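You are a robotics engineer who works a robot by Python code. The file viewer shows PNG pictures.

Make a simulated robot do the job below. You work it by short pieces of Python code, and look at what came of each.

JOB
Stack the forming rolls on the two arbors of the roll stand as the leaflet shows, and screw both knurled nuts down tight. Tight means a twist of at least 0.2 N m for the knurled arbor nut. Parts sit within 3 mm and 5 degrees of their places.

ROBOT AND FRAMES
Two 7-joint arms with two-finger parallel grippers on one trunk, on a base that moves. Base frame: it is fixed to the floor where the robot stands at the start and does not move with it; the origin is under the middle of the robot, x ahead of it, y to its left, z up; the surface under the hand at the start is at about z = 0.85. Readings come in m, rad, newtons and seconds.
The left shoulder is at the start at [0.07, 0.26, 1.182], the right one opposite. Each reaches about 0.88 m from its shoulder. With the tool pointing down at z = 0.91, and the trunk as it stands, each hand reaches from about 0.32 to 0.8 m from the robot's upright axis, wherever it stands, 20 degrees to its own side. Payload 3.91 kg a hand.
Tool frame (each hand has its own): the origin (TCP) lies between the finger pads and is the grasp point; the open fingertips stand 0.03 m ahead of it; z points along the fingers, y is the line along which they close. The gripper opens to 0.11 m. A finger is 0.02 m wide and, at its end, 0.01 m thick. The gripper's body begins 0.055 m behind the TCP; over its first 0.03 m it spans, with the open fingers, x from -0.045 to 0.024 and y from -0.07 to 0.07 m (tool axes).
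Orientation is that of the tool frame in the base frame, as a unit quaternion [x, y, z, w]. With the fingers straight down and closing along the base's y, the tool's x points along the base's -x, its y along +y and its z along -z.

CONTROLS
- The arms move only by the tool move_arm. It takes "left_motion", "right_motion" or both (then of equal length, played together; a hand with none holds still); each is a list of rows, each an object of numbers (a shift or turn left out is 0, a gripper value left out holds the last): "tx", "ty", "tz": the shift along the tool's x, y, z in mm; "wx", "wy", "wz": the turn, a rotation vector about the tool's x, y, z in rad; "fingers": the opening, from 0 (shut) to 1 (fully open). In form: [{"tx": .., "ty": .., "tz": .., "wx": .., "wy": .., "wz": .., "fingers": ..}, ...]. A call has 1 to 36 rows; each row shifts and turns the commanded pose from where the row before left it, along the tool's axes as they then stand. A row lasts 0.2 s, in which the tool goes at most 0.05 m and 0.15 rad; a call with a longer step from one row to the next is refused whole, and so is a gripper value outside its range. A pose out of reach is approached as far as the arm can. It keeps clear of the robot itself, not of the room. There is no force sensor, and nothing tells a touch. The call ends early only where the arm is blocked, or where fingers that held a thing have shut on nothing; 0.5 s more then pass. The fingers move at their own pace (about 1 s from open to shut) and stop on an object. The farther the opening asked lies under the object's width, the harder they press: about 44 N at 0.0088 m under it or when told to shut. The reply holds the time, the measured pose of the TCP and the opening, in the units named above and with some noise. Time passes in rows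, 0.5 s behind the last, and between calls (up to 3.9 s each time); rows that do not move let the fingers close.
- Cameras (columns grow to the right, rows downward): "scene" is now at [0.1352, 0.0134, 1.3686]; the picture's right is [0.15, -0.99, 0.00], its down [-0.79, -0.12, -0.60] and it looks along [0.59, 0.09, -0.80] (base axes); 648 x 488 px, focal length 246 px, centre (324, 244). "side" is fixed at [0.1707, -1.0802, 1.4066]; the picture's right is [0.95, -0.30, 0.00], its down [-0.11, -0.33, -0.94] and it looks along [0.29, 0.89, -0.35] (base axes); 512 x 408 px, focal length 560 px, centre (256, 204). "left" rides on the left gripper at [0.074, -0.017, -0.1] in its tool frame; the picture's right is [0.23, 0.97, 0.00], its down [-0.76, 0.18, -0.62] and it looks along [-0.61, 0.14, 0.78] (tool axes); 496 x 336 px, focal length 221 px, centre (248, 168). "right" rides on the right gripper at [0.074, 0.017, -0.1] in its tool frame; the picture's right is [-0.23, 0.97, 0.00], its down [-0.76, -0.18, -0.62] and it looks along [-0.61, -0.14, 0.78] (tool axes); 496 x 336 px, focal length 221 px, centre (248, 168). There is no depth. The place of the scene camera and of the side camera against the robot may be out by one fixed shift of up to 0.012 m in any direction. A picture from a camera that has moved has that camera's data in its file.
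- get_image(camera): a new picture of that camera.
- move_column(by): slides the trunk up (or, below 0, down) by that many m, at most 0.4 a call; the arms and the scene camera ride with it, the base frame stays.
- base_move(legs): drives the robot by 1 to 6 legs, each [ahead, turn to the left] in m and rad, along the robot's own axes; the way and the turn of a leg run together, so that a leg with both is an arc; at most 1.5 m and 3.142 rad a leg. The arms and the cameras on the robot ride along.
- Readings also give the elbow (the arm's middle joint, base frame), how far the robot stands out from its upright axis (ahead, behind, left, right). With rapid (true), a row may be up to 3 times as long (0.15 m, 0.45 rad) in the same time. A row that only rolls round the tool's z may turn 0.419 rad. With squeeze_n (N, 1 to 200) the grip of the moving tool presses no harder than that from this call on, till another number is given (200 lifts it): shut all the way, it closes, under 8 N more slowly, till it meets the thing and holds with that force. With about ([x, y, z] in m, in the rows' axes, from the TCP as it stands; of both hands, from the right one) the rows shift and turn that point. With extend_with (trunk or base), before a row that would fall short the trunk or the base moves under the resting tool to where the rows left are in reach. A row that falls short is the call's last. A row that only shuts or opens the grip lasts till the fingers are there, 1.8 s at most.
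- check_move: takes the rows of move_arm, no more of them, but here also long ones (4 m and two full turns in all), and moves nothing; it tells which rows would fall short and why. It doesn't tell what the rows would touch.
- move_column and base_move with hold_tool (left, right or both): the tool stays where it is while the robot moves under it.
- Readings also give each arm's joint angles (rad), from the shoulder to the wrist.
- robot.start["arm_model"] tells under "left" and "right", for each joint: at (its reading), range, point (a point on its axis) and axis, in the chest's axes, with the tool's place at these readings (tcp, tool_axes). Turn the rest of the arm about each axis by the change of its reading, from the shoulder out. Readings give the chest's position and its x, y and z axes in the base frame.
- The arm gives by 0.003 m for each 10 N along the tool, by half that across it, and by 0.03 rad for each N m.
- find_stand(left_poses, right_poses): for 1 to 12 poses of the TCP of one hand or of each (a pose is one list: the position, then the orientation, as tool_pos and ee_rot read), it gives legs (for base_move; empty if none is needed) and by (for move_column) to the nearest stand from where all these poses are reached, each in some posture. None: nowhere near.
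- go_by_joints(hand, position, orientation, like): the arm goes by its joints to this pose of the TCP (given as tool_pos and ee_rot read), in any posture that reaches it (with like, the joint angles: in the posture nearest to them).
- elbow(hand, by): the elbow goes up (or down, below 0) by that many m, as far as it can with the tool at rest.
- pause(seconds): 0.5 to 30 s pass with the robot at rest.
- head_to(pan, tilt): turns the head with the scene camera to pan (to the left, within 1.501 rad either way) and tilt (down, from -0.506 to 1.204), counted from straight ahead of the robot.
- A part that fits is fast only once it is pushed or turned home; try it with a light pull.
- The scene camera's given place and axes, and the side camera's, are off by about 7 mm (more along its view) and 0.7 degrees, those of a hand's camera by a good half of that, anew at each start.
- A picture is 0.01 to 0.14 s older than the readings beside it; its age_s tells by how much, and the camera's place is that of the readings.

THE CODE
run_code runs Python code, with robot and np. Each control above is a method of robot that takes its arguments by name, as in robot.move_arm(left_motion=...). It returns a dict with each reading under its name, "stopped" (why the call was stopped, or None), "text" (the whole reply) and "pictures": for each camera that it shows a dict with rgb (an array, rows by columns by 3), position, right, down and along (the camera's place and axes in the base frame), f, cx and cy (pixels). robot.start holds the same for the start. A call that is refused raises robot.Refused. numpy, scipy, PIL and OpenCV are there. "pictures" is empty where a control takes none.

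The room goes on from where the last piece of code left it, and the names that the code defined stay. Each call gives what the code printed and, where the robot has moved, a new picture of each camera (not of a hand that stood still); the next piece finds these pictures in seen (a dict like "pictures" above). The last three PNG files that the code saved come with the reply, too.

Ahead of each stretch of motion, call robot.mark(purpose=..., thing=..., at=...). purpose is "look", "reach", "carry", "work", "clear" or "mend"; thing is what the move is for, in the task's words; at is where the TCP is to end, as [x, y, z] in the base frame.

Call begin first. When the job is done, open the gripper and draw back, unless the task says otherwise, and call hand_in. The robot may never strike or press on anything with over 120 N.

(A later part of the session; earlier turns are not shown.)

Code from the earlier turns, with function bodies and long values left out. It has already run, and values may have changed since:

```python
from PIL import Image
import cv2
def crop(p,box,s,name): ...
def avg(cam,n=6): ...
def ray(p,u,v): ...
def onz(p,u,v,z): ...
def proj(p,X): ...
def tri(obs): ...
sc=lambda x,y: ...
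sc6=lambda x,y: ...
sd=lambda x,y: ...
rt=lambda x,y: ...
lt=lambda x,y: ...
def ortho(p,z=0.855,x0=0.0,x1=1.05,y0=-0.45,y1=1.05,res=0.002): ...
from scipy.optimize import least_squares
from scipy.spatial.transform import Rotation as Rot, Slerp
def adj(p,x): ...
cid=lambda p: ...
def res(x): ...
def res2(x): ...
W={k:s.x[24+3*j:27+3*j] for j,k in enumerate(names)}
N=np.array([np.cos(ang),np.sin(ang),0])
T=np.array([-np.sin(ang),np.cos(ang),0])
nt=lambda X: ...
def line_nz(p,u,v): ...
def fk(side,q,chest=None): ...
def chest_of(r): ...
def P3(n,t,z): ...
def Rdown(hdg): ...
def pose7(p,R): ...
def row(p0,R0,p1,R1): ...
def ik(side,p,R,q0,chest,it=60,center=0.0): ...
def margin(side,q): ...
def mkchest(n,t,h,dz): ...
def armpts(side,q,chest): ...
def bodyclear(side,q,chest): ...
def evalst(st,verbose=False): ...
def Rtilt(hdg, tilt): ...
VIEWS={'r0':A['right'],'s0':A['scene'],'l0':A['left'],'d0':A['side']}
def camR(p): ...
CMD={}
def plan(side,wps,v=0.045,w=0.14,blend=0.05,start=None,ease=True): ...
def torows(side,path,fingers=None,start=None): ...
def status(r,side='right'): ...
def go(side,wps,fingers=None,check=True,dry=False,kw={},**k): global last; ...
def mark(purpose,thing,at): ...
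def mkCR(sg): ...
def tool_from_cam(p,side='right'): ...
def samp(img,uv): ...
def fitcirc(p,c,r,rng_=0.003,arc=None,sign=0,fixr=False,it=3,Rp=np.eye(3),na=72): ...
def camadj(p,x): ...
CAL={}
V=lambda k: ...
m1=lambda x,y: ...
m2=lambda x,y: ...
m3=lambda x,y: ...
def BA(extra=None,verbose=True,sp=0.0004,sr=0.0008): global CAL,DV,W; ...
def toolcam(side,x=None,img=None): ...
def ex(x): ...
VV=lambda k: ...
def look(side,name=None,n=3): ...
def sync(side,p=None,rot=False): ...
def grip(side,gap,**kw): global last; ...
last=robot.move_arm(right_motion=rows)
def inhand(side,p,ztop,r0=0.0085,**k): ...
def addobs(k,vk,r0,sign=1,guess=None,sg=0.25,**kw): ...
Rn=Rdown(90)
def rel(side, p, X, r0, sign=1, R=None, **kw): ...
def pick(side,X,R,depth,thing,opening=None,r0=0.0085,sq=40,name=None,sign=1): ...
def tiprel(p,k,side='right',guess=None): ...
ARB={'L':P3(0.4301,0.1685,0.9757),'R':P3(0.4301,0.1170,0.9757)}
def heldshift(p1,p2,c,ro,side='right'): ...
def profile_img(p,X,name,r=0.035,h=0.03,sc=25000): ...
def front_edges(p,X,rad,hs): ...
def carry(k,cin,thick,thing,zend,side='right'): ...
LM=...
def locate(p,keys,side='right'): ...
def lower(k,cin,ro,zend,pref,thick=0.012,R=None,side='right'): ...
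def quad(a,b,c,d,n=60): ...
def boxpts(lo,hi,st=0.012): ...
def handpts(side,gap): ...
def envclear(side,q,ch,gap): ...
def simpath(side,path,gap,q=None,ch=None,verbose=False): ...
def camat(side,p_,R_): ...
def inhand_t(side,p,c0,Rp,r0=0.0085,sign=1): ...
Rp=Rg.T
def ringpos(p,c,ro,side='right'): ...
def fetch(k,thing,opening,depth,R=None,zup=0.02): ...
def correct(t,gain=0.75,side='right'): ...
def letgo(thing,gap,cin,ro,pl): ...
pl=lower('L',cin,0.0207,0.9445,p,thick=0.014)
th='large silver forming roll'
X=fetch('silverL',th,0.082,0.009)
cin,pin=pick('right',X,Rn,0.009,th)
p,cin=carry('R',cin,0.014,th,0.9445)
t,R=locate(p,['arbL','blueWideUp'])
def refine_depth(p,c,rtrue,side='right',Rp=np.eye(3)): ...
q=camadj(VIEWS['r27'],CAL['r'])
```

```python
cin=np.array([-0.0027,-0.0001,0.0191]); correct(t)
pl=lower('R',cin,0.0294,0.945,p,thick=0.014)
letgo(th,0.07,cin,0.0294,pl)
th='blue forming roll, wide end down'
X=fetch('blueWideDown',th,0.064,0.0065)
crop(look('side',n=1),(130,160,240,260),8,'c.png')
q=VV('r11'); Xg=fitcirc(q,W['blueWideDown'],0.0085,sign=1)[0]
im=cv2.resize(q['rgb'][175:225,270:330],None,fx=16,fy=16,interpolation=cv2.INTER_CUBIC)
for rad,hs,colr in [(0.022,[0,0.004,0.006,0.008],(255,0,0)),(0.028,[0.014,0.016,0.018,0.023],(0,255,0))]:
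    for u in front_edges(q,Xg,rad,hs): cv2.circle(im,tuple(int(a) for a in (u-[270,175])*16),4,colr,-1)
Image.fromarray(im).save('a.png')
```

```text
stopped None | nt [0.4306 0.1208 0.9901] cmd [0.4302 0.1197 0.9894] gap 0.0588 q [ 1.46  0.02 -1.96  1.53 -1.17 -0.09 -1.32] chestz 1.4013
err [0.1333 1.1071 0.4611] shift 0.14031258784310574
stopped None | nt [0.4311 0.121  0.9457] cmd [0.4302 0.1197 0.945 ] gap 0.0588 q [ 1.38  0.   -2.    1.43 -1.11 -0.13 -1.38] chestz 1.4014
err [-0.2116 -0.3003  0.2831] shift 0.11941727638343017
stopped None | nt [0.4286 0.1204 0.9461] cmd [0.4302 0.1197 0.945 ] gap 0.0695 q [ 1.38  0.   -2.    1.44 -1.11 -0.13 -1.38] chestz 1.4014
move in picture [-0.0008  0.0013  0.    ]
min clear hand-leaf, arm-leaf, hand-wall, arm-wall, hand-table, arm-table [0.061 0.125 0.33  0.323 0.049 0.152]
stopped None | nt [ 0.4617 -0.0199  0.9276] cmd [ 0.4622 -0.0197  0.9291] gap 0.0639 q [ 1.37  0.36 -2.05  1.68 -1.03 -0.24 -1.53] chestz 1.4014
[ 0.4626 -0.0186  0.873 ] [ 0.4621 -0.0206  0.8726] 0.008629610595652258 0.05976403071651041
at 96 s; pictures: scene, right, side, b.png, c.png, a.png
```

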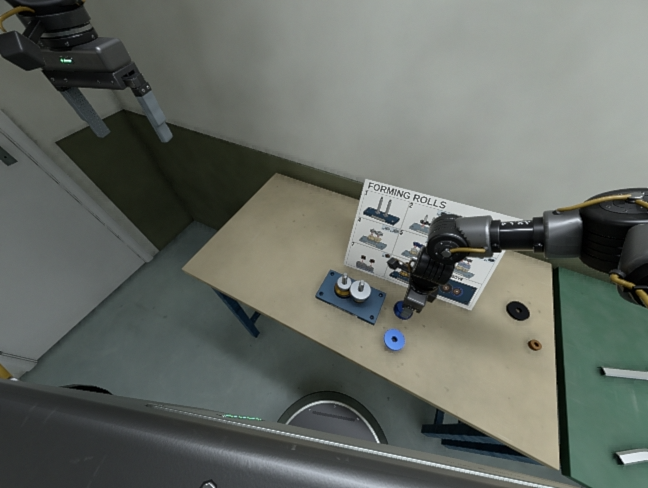

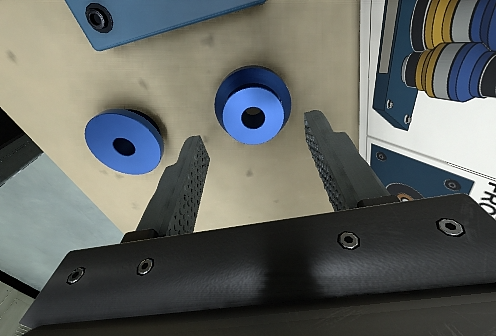

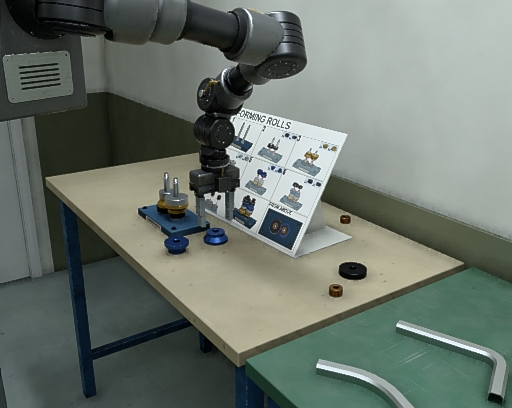

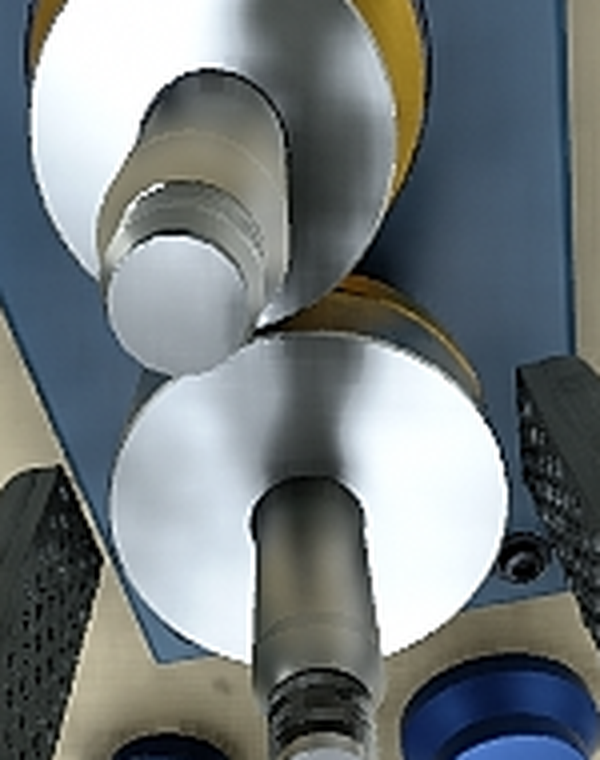

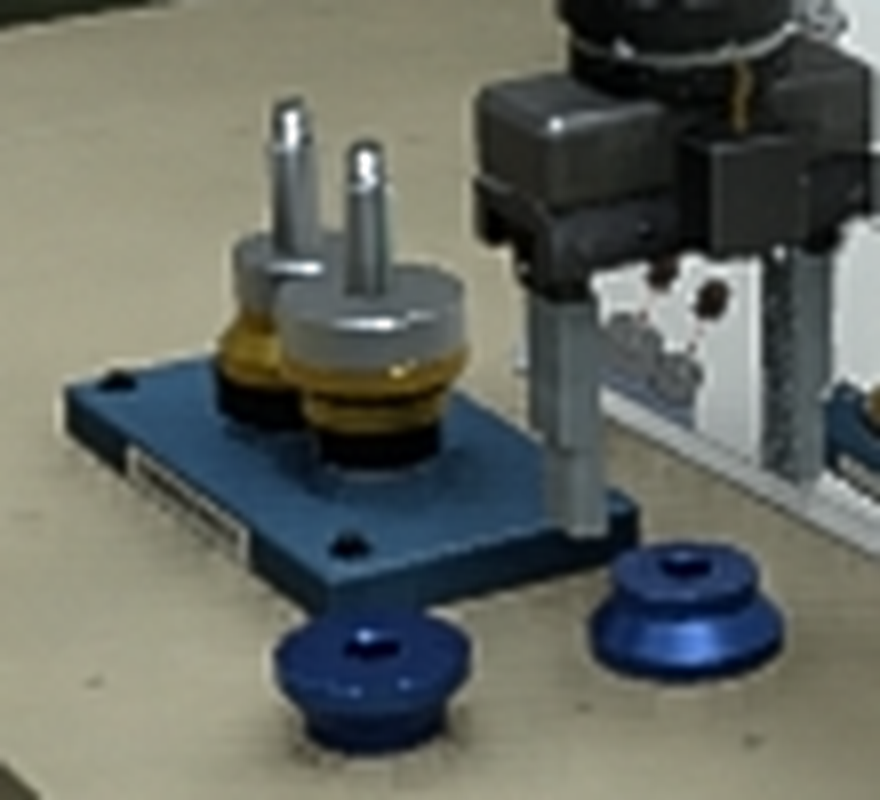

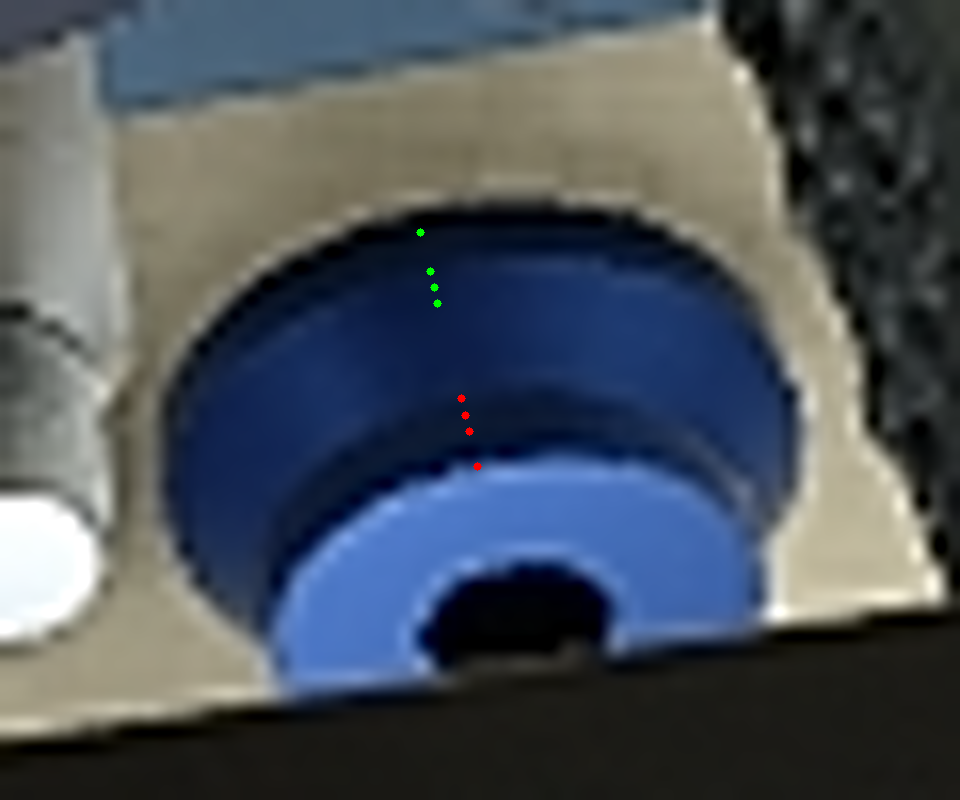

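```python
p=look('right'); print(fitcirc(camadj(p,CAL['r']),W['blueWideDown']-[0,0,0.02],0.029,arc=[(70,290)])[:3],fitcirc(camadj(p,CAL['r']),W['blueWideUp'],0.028,arc=[(-90,90)])[:3])
crop(np.ascontiguousarray(np.rot90(p['rgb'][0:140,360:496])),(0,0,140,136),6,'c.png')
cin,pin=pick('right',X+[0,0,0.0005],Rn,0.0065,th)
refine_depth(pin,cin,last['right_finger_gap']/2)
p,cin=carry('R',cin,0.0235,th,0.972)
c3=refine_depth(p,cin,last['right_finger_gap']/2)
tiprel(p,'L'); t,R=locate(p,['arbL','blueWideUp'])
```

```text
(array([0.4471, 0.1182, 0.8526]), np.float64(0.030316792543679267), 0.4114187721772026) (array([0.3476, 0.0864, 0.873 ]), np.float64(0.028574296342281123), 0.09564605232243763)
stopped None | nt [ 0.4627 -0.0179  0.8968] cmd [ 0.4626 -0.0186  0.897 ] gap 0.0639 q [ 1.32  0.33 -2.09  1.59 -0.97 -0.25 -1.58] chestz 1.4018
err [-0.7675 -1.3503 -0.1976]
before [-0.0005  0.0003  0.0235] 0.008484317710537738 0.060780471494795325
stopped None | nt [ 0.4623 -0.0181  0.8967] cmd [ 0.4626 -0.0186  0.897 ] gap 0.0434 q [ 1.32  0.33 -2.09  1.6  -0.97 -0.25 -1.58] chestz 1.4018
after [-0.0003 -0.      0.0235] 0.008522873047707717 0.08379162472520271
outer [-0.0002  0.      0.0235] 0.02173291465628552 0.12706180871175676 -> [-0.0001  0.      0.0233]
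stopped None | nt [0.4284 0.1187 1.0303] cmd [0.4301 0.1173 1.0293] gap 0.0434 q [ 1.53  0.04 -1.91  1.62 -1.23 -0.05 -1.25] chestz 1.4018
in hand [-0.0002  0.      0.0235] 0.008612162149137766 0.06914589896749035
outer [-0.0004  0.      0.0235] 0.021862524163035323 0.14894776067043458 -> [0.0002 0.0001 0.0226]
tip L in cmd frame [0.4325 0.1695 0.9737] by reading [0.4296 0.1688 0.9753] 10.13 0.08
   arbL [-0.7  0.2  0. ] 10.2 0.08 True
   blueWideUp [-0.1 -0.4  0. ] 16.4 0.12 True
located [0.4278 0.1164 1.0306] minus cmd [-2.3 -0.9  1.3] rot [ 0.0005  0.0011 -0.0004] cost 1.0
at 100 s; pictures: scene, right, side, c.png, a.png
```

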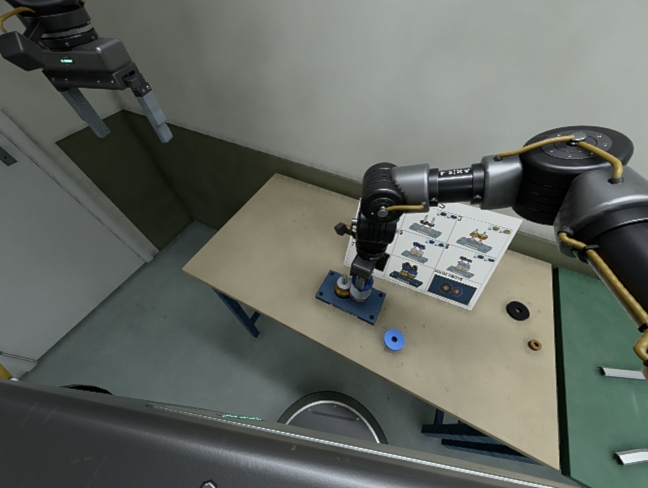

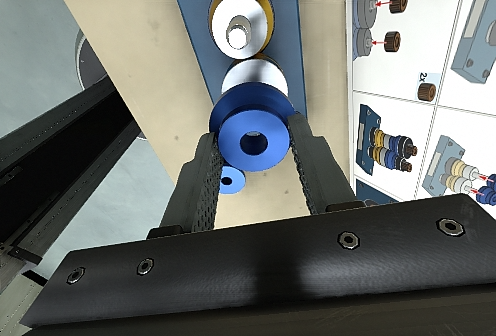

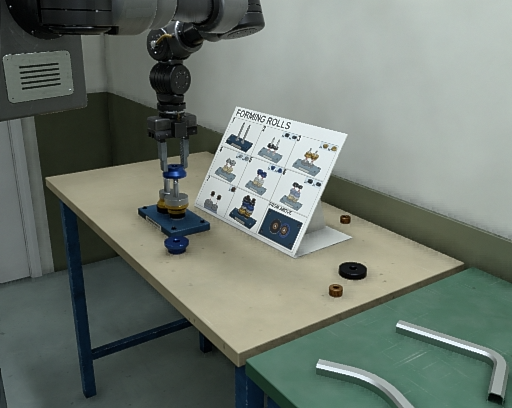

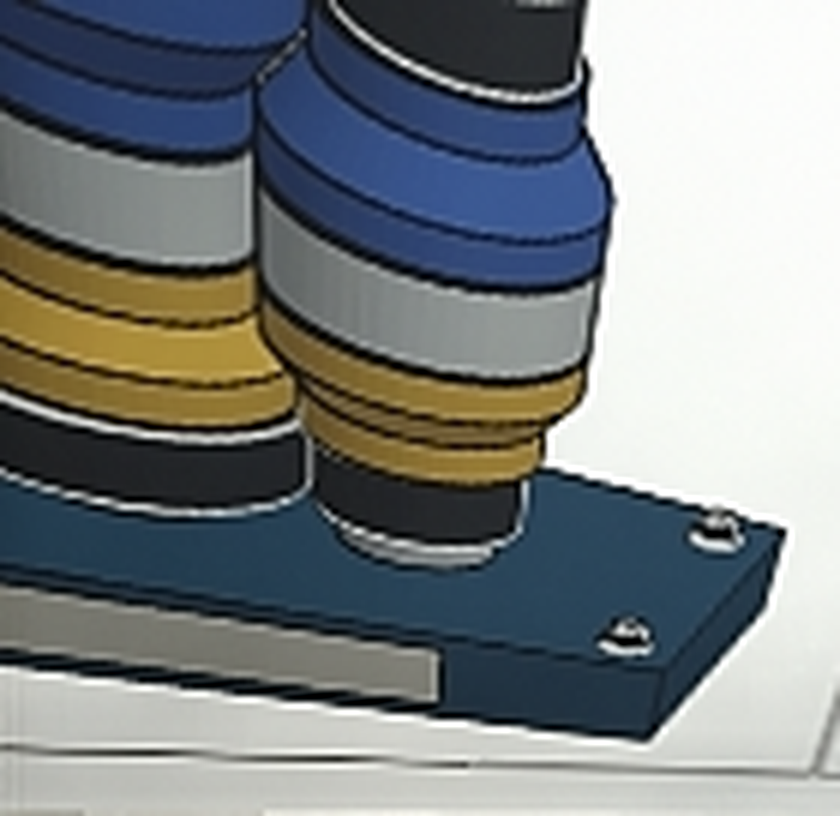

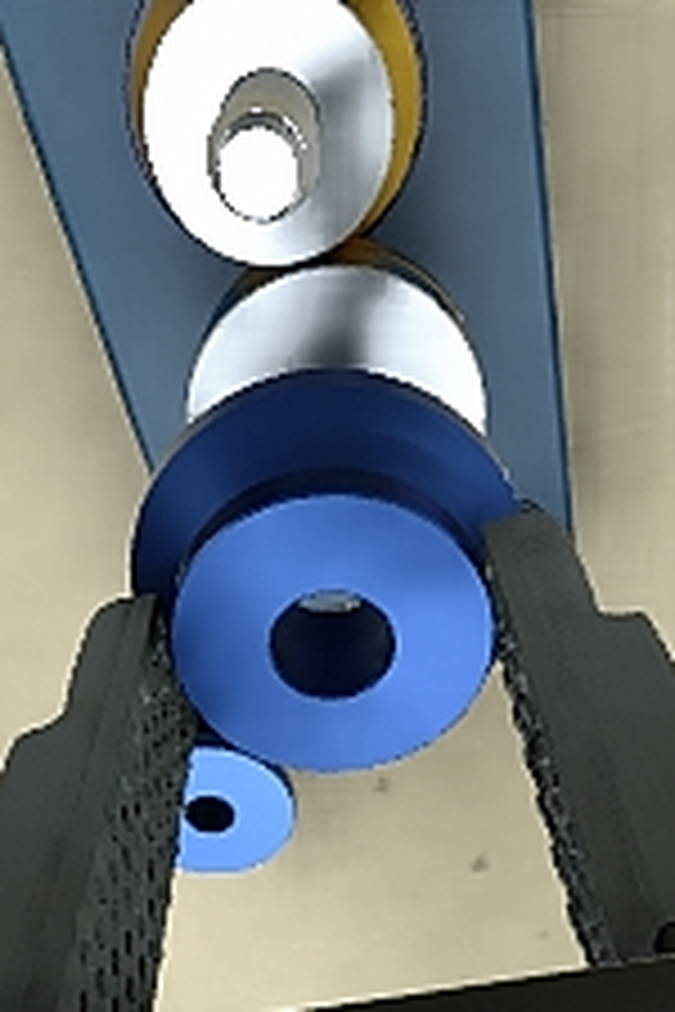

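```python
def patch(q,X,half=0.014,res=0.0004):
    u=np.arange(-half,half+1e-9,res); U,V_=np.meshgrid(u,u); P_=X+U.ravel()[:,None]*N+V_.ravel()[:,None]*T
    I=samp(q['rgb'],proj(q,P_).reshape(len(u),len(u),2)).mean(2).astype(np.float32); return cv2.GaussianBlur(I,(0,0),1.5)
def tmatch(q,k,ref):
    a=patch(VV(ref),W[k],0.010); b=patch(q,W[k],0.016); m=cv2.matchTemplate(b,a,cv2.TM_CCOEFF_NORMED); _,mx,_,(i,j)=cv2.minMaxLoc(m)
    sub=lambda l,c,r:0.5*(l-r)/(l-2*c+r); o=(m.shape[0]-1)/2
    if not(0<i<m.shape[0]-1 and 0<j<m.shape[0]-1): return None,0
    return W[k]+0.0004*((i+sub(*m[j,i-1:i+2])-o)*N+(j+sub(*m[j-1:j+2,i])-o)*T),mx
def locate(p,keys,side='right'):
    q=camadj(p,CAL[side[0]]); obs=[]
    for k in keys:
        if k.startswith('bolt'):
            c,mx=tmatch(q,k,'r11'); print('  ',k,None if c is None else (nt(c-W[k])*1000).round(1),round(mx,2))
            if mx>0.75: obs.append((k,proj(q,c)[0],0.3))
            continue
        r0,sg,rg,sig=LM[k]
        try:
            c,_,_,_=fitcirc(q,W[k],r0,sign=sg,rng_=0.0035,fixr=True); c,r_,e,_=fitcirc(q,c,r0,sign=sg,rng_=rg)
        except Exception as E: print(k,'fail'); continue
        ok=e<0.3 and abs(r_-r0)<0.0007 and np.linalg.norm(c-W[k])<0.007
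        print('  ',k,(nt(c-W[k])*1000).round(1),round(r_*2000,1),round(e,2),ok)
        if ok: obs.append((k,proj(q,c)[0],sig))
    def f(x):
        qq=camadj(camadj(p,x),CAL[side[0]])
        return np.r_[np.concatenate([(proj(qq,W[k])[0]-uv)/sig for k,uv,sig in obs]),x[:3]/0.0015,x[3:]/0.0012]
    so=least_squares(f,np.zeros(6),x_scale=0.001); t,R=tool_from_cam(camadj(p,so.x),side)
    print('located',nt(t),'minus cmd',(nt(t-CMD[side][0])*1000).round(1),'rot',Rot.from_matrix(CMD[side][1].T@R).as_rotvec(),'cost',round(so.cost,1))
    return t,R
W['boltFL']=P3(0.4702,0.228,0.8701)
for v in ('r10','r20','r12'): print(v,[(nt(tmatch(VV(v),k,'r11')[0]-W[k])*1000).round(1) for k in ('boltNL',)])
correct(t,0.85)
pl=lower('R',cin,0.0217,0.9725,p,thick=0.0235)
letgo(th,0.06,cin,0.0217,pl)
th='blue forming roll, wide end up'
X=fetch('blueWideUp',th,0.08,0.008,zup=0.012)
crop(look('side',n=1),(130,160,240,260),8,'c.png')
cin,pin=pick('right',X,Rn,0.008,th)
p,cin=carry('L',cin,0.0235,th,0.971)
c3=refine_depth(p,cin,last['right_finger_gap']/2)
t,R=locate(p,['boltNL','arbR'])
```

```text
r10 [array([-0.2,  0. ,  0. ])]
r20 [array([-0.8,  0.7,  0. ])]
r12 [array([-0.1,  0. ,  0. ])]
stopped None | nt [0.4312 0.1198 1.0024] cmd [0.4301 0.1172 1.0033] gap 0.0434 q [ 1.48  0.04 -1.94  1.56 -1.19 -0.08 -1.3 ] chestz 1.4018
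err [ 0.0332  0.9013 -0.9964] shift 0.4551801008741321
stopped None | nt [0.4315 0.1195 0.9769] cmd [0.4301 0.1172 0.9725] gap 0.0434 q [ 1.45  0.02 -1.99  1.5  -1.14 -0.09 -1.34] chestz 1.4015
err [0.1108 0.7311 3.1805] shift 0.4504132317680465
stopped None | nt [0.432  0.1189 0.9739] cmd [0.4301 0.1172 0.9725] gap 0.0592 q [ 1.44  0.02 -2.    1.5  -1.14 -0.1  -1.34] chestz 1.4014
move in picture [-0.0026 -0.0016  0.    ]
min clear hand-leaf, arm-leaf, hand-wall, arm-wall, hand-table, arm-table [0.099 0.169 0.362 0.323 0.048 0.151]
stopped None | nt [ 0.3607 -0.0169  0.9285] cmd [ 0.358  -0.0199  0.928 ] gap 0.0794 q [ 1.32  0.29 -2.08  1.96 -1.11 -0.44 -1.2 ] chestz 1.4014
[ 0.356  -0.0213  0.8718] [ 0.3579 -0.0209  0.873 ] 0.008563067978363915 0.06514643301841483
stopped None | nt [ 0.3583 -0.0193  0.8934] cmd [ 0.356  -0.0213  0.8938] gap 0.0794 q [ 1.26  0.28 -2.12  1.87 -1.03 -0.47 -1.28] chestz 1.4011
err [ 2.1143  0.5372 -0.2146]
before [-0.0007  0.0004  0.022 ] 0.008705256234535039 0.059862957636560264
stopped None | nt [ 0.3585 -0.0194  0.8933] cmd [ 0.356  -0.0213  0.8938] gap 0.0561 q [ 1.26  0.28 -2.12  1.87 -1.03 -0.47 -1.28] chestz 1.4011
after [-0.0007 -0.0003  0.022 ] 0.008721201420770973 0.04837343894909408
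stopped None | nt [0.4324 0.1715 1.0256] cmd [0.4304 0.1692 1.0278] gap 0.0561 q [ 1.52 -0.1  -1.93  1.39 -1.22  0.02 -1.33] chestz 1.4011
in hand [-0.0007 -0.0003  0.022 ] 0.008783909389159666 0.057258382123837916
outer [-0.0007 -0.0003  0.022 ] 0.028457763695384476 0.08829593808956995 -> [ 0.0003 -0.0001  0.0204]
   boltNL [0.2 0.3 0. ] 0.98
   arbR [0.  0.8 0. ] 10.6 0.31 False
located [0.4318 0.1698 1.0248] minus cmd [ 1.4  0.7 -3. ] rot [ 0.0012 -0.0006  0.0002] cost 0.0
at 111 s; pictures: scene, right, side, b.png, c.png, a.png
```

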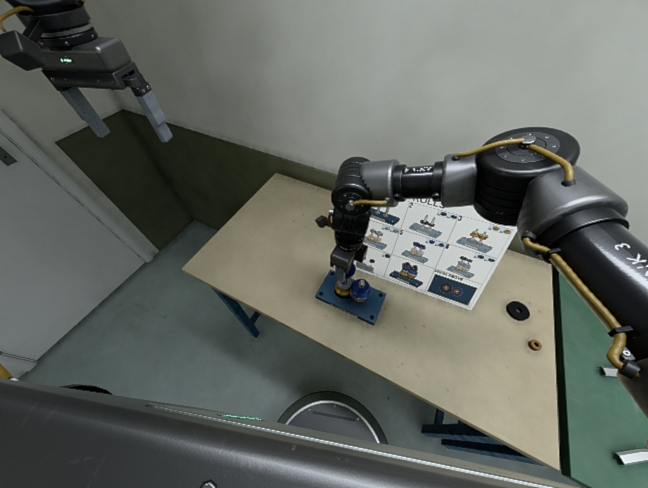

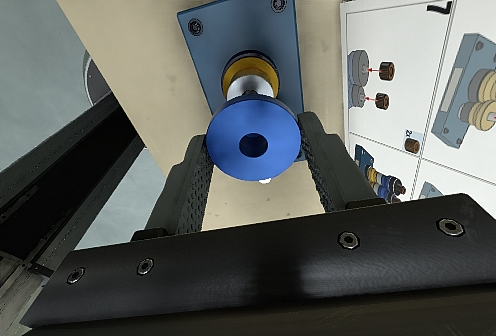

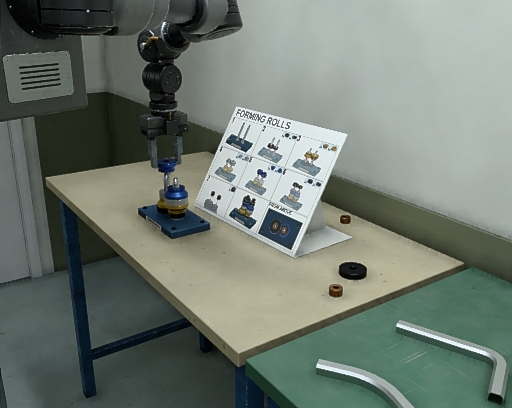

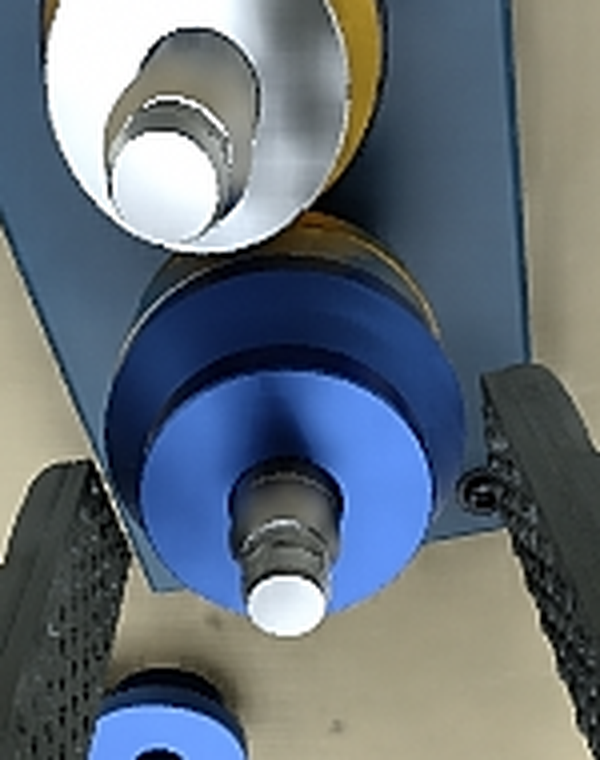

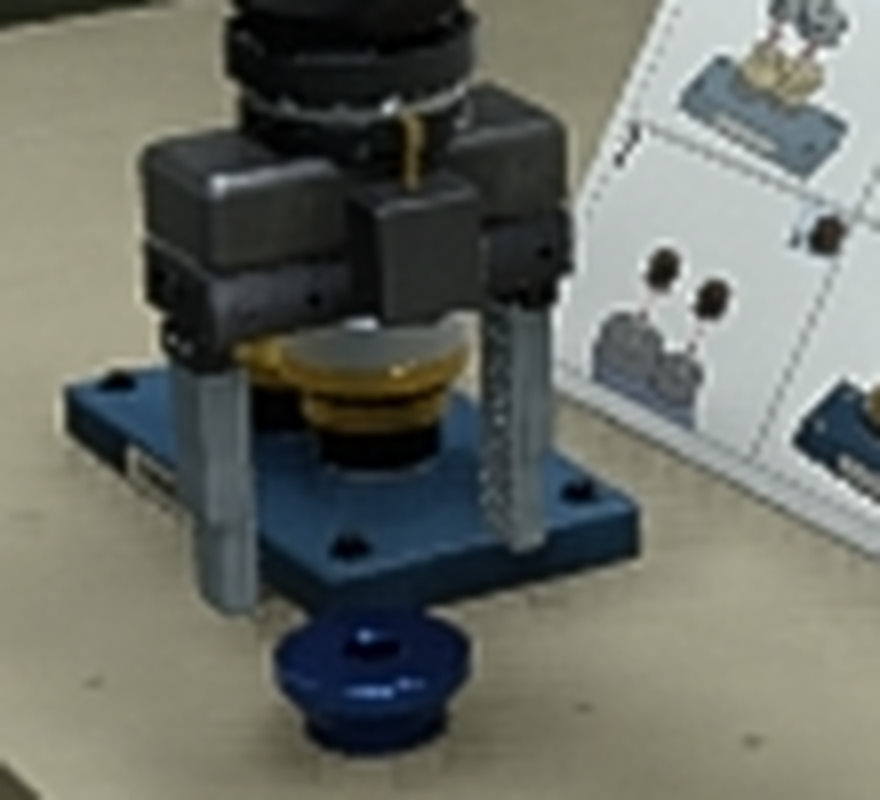

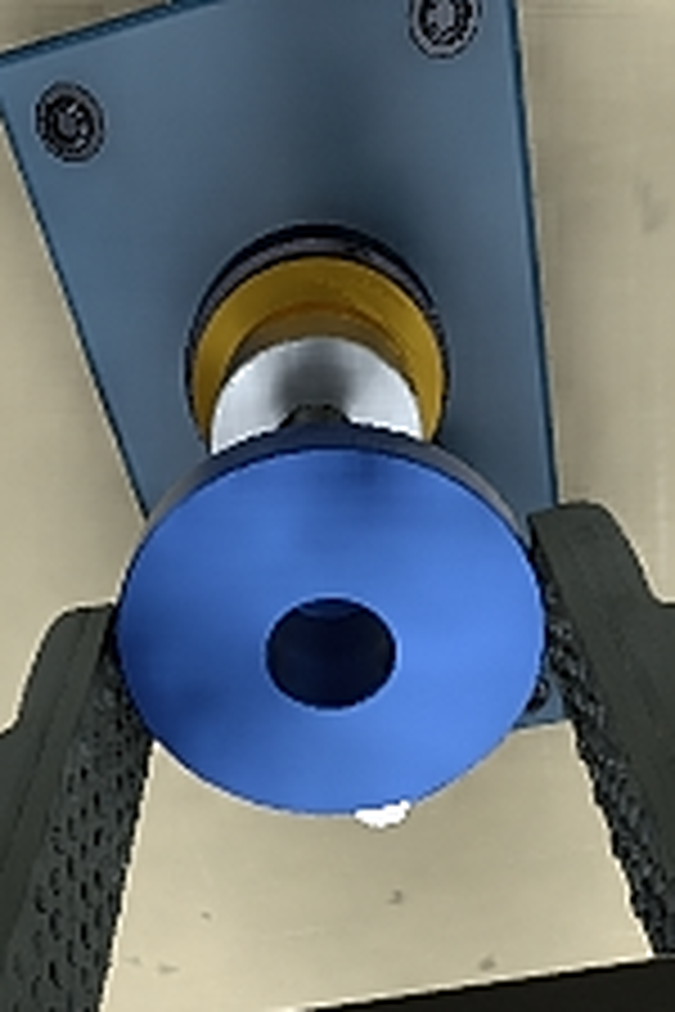

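```python
cin=np.array([0.0002,-0.0001,0.0206]); correct(t,0.85)
pl=lower('L',cin,0.028,0.972,p,thick=0.0245)
letgo(th,0.068,cin,0.028,pl)
VIEWS['r30']=look('right')
th='second large black forming roll'
R60=Rdown(60); b=nt(W['blackL2']); zg=b[2]+0.0228
wps=[(P3(0.4301,0.163,0.988),Rn,0.025),(P3(0.43,0.05,0.998),Rn),(P3(0.46,-0.24,0.98),Rdown(80)),(P3(0.59,-0.325,zg+0.06),R60),(P3(b[0],b[1],zg+0.033),R60,0.03)]
simpath('right',plan('right',wps+[(P3(b[0],b[1],zg),R60)]),0.082)
mark('reach',th,P3(b[0],b[1],zg))
go('right',wps,fingers=0.082)
p=look('right','r31'); X,c,r_,e=rel('right',p,W['blackL2'],0.0085,rng_=0.004); print(nt(X),nt(c),r_,e)
crop(look('side',n=1),(130,160,230,240),9,'c.png')
```

```text
stopped None | nt [0.4311 0.1701 1.0037] cmd [0.4302 0.1683 1.0014] gap 0.0561 q [ 1.48 -0.1  -1.95  1.37 -1.19 -0.01 -1.35] chestz 1.4019
err [0.6775 0.9037 1.5256] shift 0.020532285873064385
stopped None | nt [0.4314 0.1696 0.9742] cmd [0.4302 0.1683 0.972 ] gap 0.0561 q [ 1.43 -0.11 -1.99  1.3  -1.15 -0.03 -1.39] chestz 1.4019
err [-0.7756 -0.0565  2.9866] shift 0.011400096803831918
stopped None | nt [0.4323 0.1688 0.974 ] cmd [0.4302 0.1683 0.972 ] gap 0.0679 q [ 1.43 -0.11 -1.99  1.3  -1.15 -0.03 -1.39] chestz 1.4018
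move in picture [ 0.0027 -0.0013  0.    ]
min clear hand-leaf, arm-leaf, hand-wall, arm-wall, hand-table, arm-table [0.027 0.083 0.149 0.196 0.004 0.107]
stopped None | nt [ 0.6144 -0.3306  0.9176] cmd [ 0.6145 -0.33    0.9172] gap 0.0818 q [ 1.37  0.87 -2.13  1.2  -0.85  0.12 -1.89] chestz 1.4018
[ 0.6164 -0.329   0.8615] [ 0.6151 -0.33    0.8614] 0.008713148728227755 0.06973017352615747
at 118 s; pictures: scene, right, side, a.png, b.png, c.png
```

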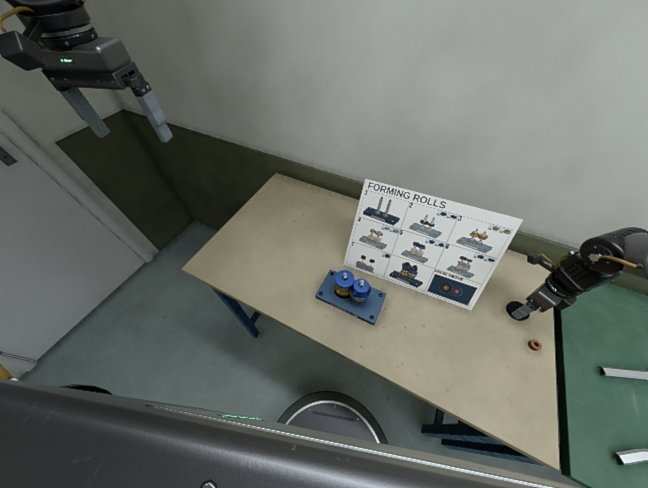

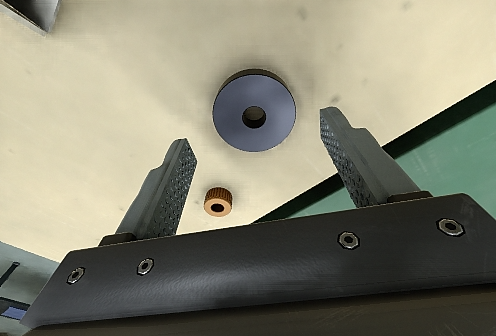

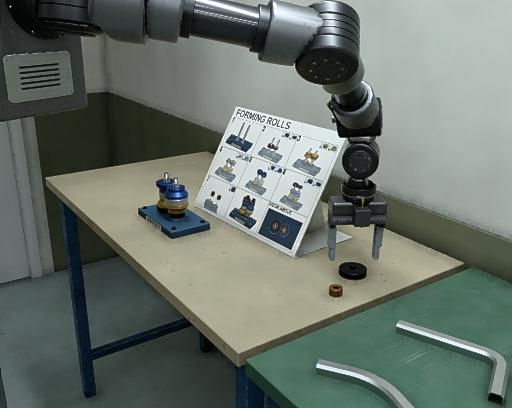

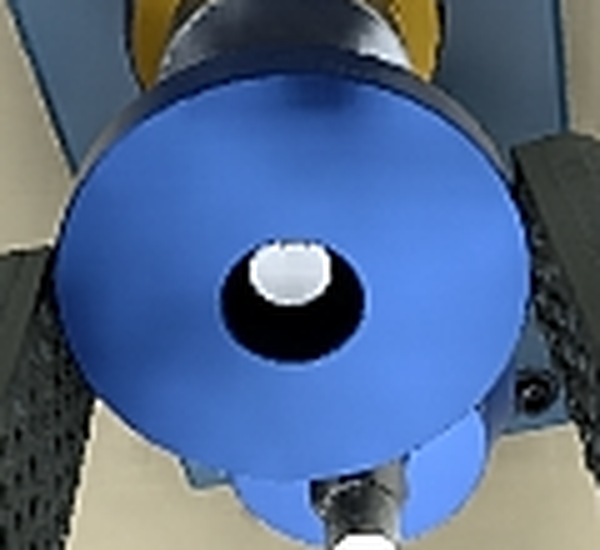

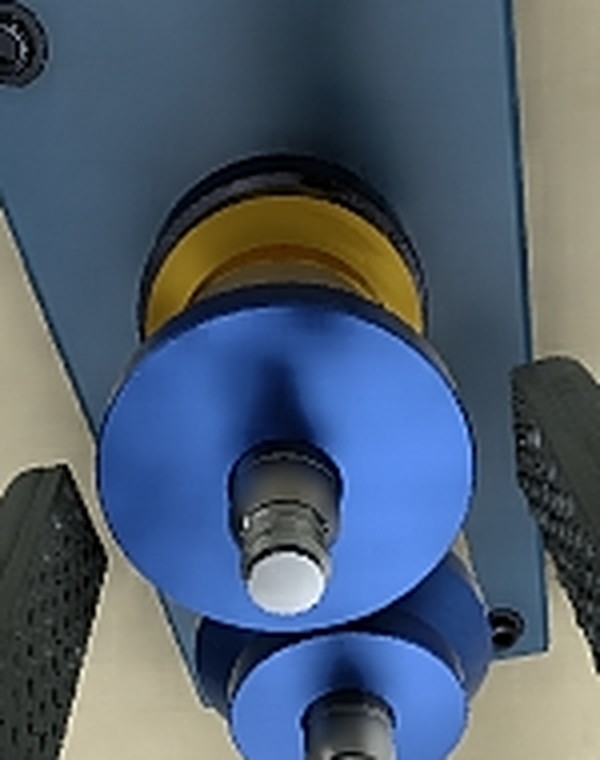

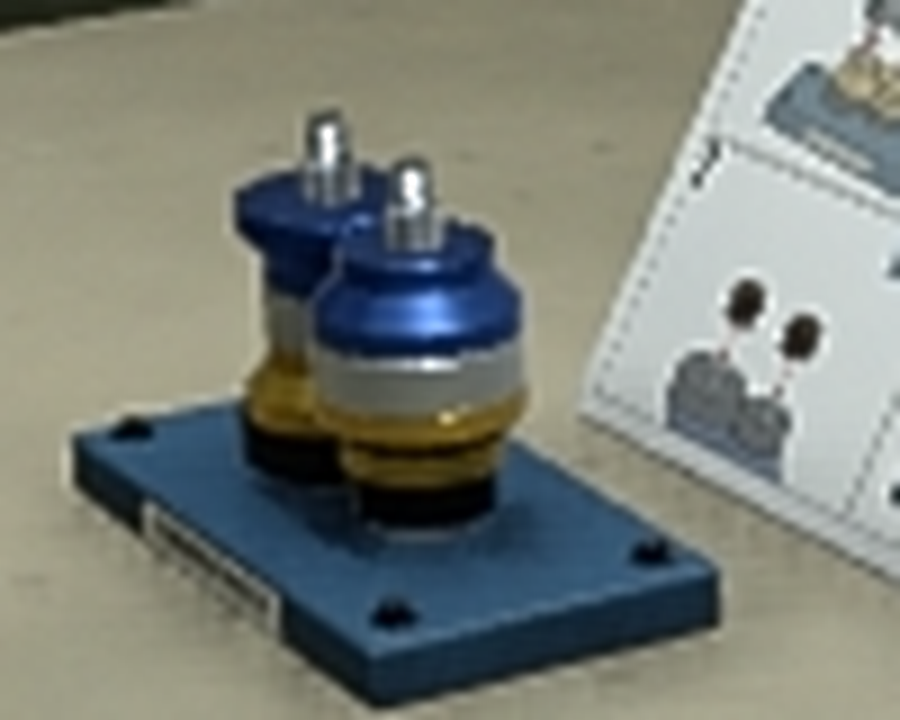

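```python
q=camadj(VIEWS['r30'],CAL['r'])
for z in (0.948,0.950,0.952): print(z,[ (nt(a[0]),a[1]) for a in [fitcirc(q,np.r_[ARB['L'][:2],z],0.028,arc=[(20,340)],rng_=0.002),fitcirc(q,np.r_[ARB['R'][:2],z],0.0217,arc=[(70,290)],rng_=0.002)]])
cin,pin=pick('right',X,R60,0.0072,th)
def carry2(k,cin,thick,thing,zend,mid,side='right'):
    p0=nt(CMD[side][0]); tgt=ARB[k]-Rn@cin; tz=tgt[2]+thick
    wps=[(P3(p0[0]-0.005,p0[1],p0[2]+0.04),CMD[side][1],0.03)]+mid+[(P3(0.43,0.055,tz+0.016),Rn),(np.r_[tgt[:2],tz+0.015],Rn,0.035),(np.r_[tgt[:2],tz+0.007],Rn,0.01)]
    simpath(side,plan(side,wps),0.06)
    mark('carry',thing,np.r_[tgt[:2],zend]); go(side,wps)
    p=look(side); crop(p,(180,0,330,225),4.5,'a.png'); return p
p=carry2('L',cin,0.012,th,0.985,[(P3(0.47,-0.25,0.985),Rdown(80))])
cin,r_,e=inhand('right',p,cin[2]); print(cin,r_,e)
c3=refine_depth(p,cin,last['right_finger_gap']/2)
t,R=locate(p,['boltNL','arbR'])
```

```text
0.948 [(array([0.428 , 0.1665, 0.948 ]), np.float64(0.02910425966200349)), (array([0.4283, 0.1129, 0.948 ]), np.float64(0.022784180194555078))]
0.95 [(array([0.4282, 0.1677, 0.95  ]), np.float64(0.028612408772243192)), (array([0.4286, 0.115 , 0.95  ]), np.float64(0.022405109402364124))]
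0.952 [(array([0.4285, 0.1689, 0.952 ]), np.float64(0.028121612955360697)), (array([0.4288, 0.1171, 0.952 ]), np.float64(0.022022906602472567))]
stopped None | nt [ 0.6181 -0.3281  0.8846] cmd [ 0.6164 -0.329   0.8843] gap 0.0818 q [ 1.29  0.81 -2.13  1.08 -0.79  0.16 -1.9 ] chestz 1.4018
err [ 0.4211 -0.234   0.3943]
before [-0.0024 -0.0014  0.0228] 0.008651936933571504 0.08146535262568144
stopped None | nt [ 0.6183 -0.3282  0.8841] cmd [ 0.6164 -0.329   0.8843] gap 0.0592 q [ 1.29  0.81 -2.13  1.08 -0.79  0.16 -1.91] chestz 1.4018
after [-0.0026 -0.0002  0.0228] 0.008697551045212477 0.06425742840646206
min clear hand-leaf, arm-leaf, hand-wall, arm-wall, hand-table, arm-table [0.021 0.083 0.149 0.196 0.012 0.115]
stopped None | nt [0.4344 0.1729 1.0185] cmd [0.4303 0.1711 1.0171] gap 0.0592 q [ 1.53 -0.1  -1.96  1.4  -1.18  0.03 -1.31] chestz 1.3998
[-0.0024 -0.0001  0.0228] 0.008829307568261906 0.10634267578148865
outer [-0.0026 -0.0001  0.0228] 0.029643084874286654 0.1845388232315677 -> [-0.0024 -0.0001  0.0226]
   boltNL [-0.1  0.5  0. ] 0.98
   arbR [-0.2  0.2  0. ] 10.2 0.17 True
located [0.4323 0.1698 1.0177] minus cmd [ 2.  -1.3  0.6] rot [-0.0026  0.0048  0.0005] cost 0.1
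at 125 s; pictures: scene, right, side, a.png
```

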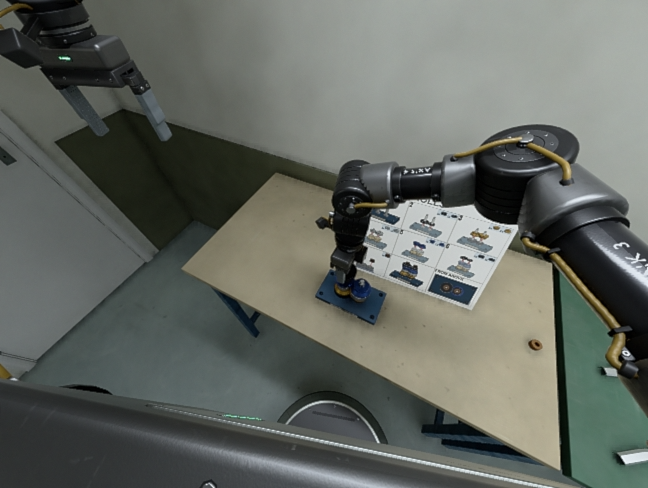

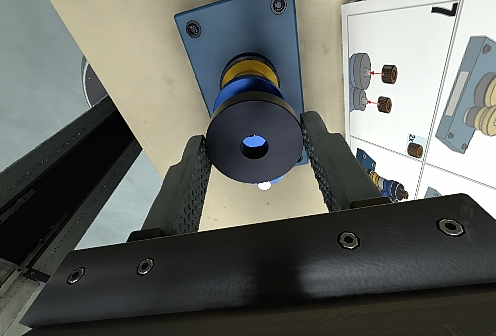

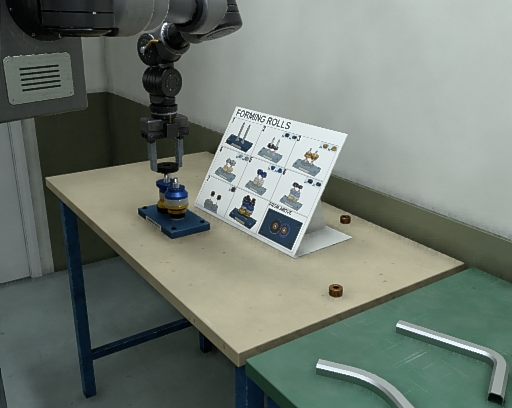

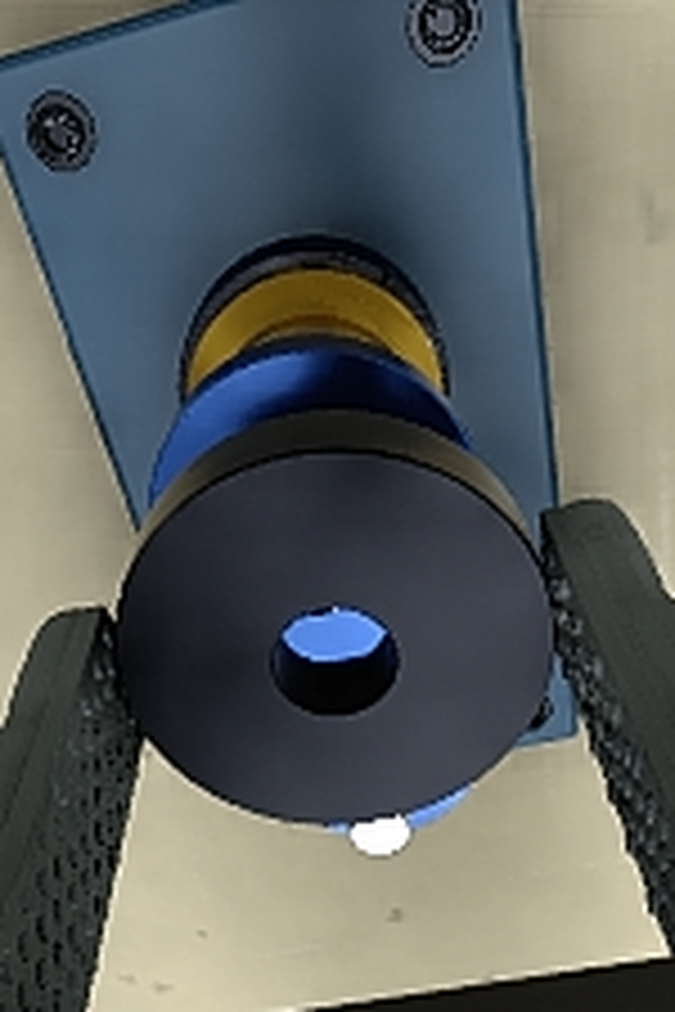

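```python
correct(t,0.85); tgt=ARB['L']-Rn@cin
go('right',[(tgt+[0,0,0.014],Rn,0.005),(np.r_[tgt[:2],0.9875],Rn,0.008)])
pl=look('right'); e=tool_from_cam(pl)[0]-CMD['right'][0]; sh=heldshift(p,pl,cin,0.0297); print(nt(e)*1000,sh*1000)
assert e[2]<0.0035 and sh<0.0015
letgo(th,0.07,cin,0.0297,pl)
VIEWS['r32']=look('right',n=5); crop(VIEWS['r32'],(195,80,315,220),7,'a.png')
```

```text
stopped None | nt [0.4321 0.1729 0.9892] cmd [0.4302 0.1709 0.9875] gap 0.0592 q [ 1.48 -0.12 -2.    1.34 -1.14  0.   -1.35] chestz 1.3998
[-0.0063  1.1004  1.6052] 0.0723862565133149
stopped None | nt [0.4322 0.1731 0.989 ] cmd [0.4302 0.1709 0.9875] gap 0.0701 q [ 1.48 -0.12 -2.    1.34 -1.14  0.   -1.35] chestz 1.3998
move in picture [-0.0003 -0.0002  0.    ]
at 127 s; pictures: scene, right, side, b.png, a.png
```

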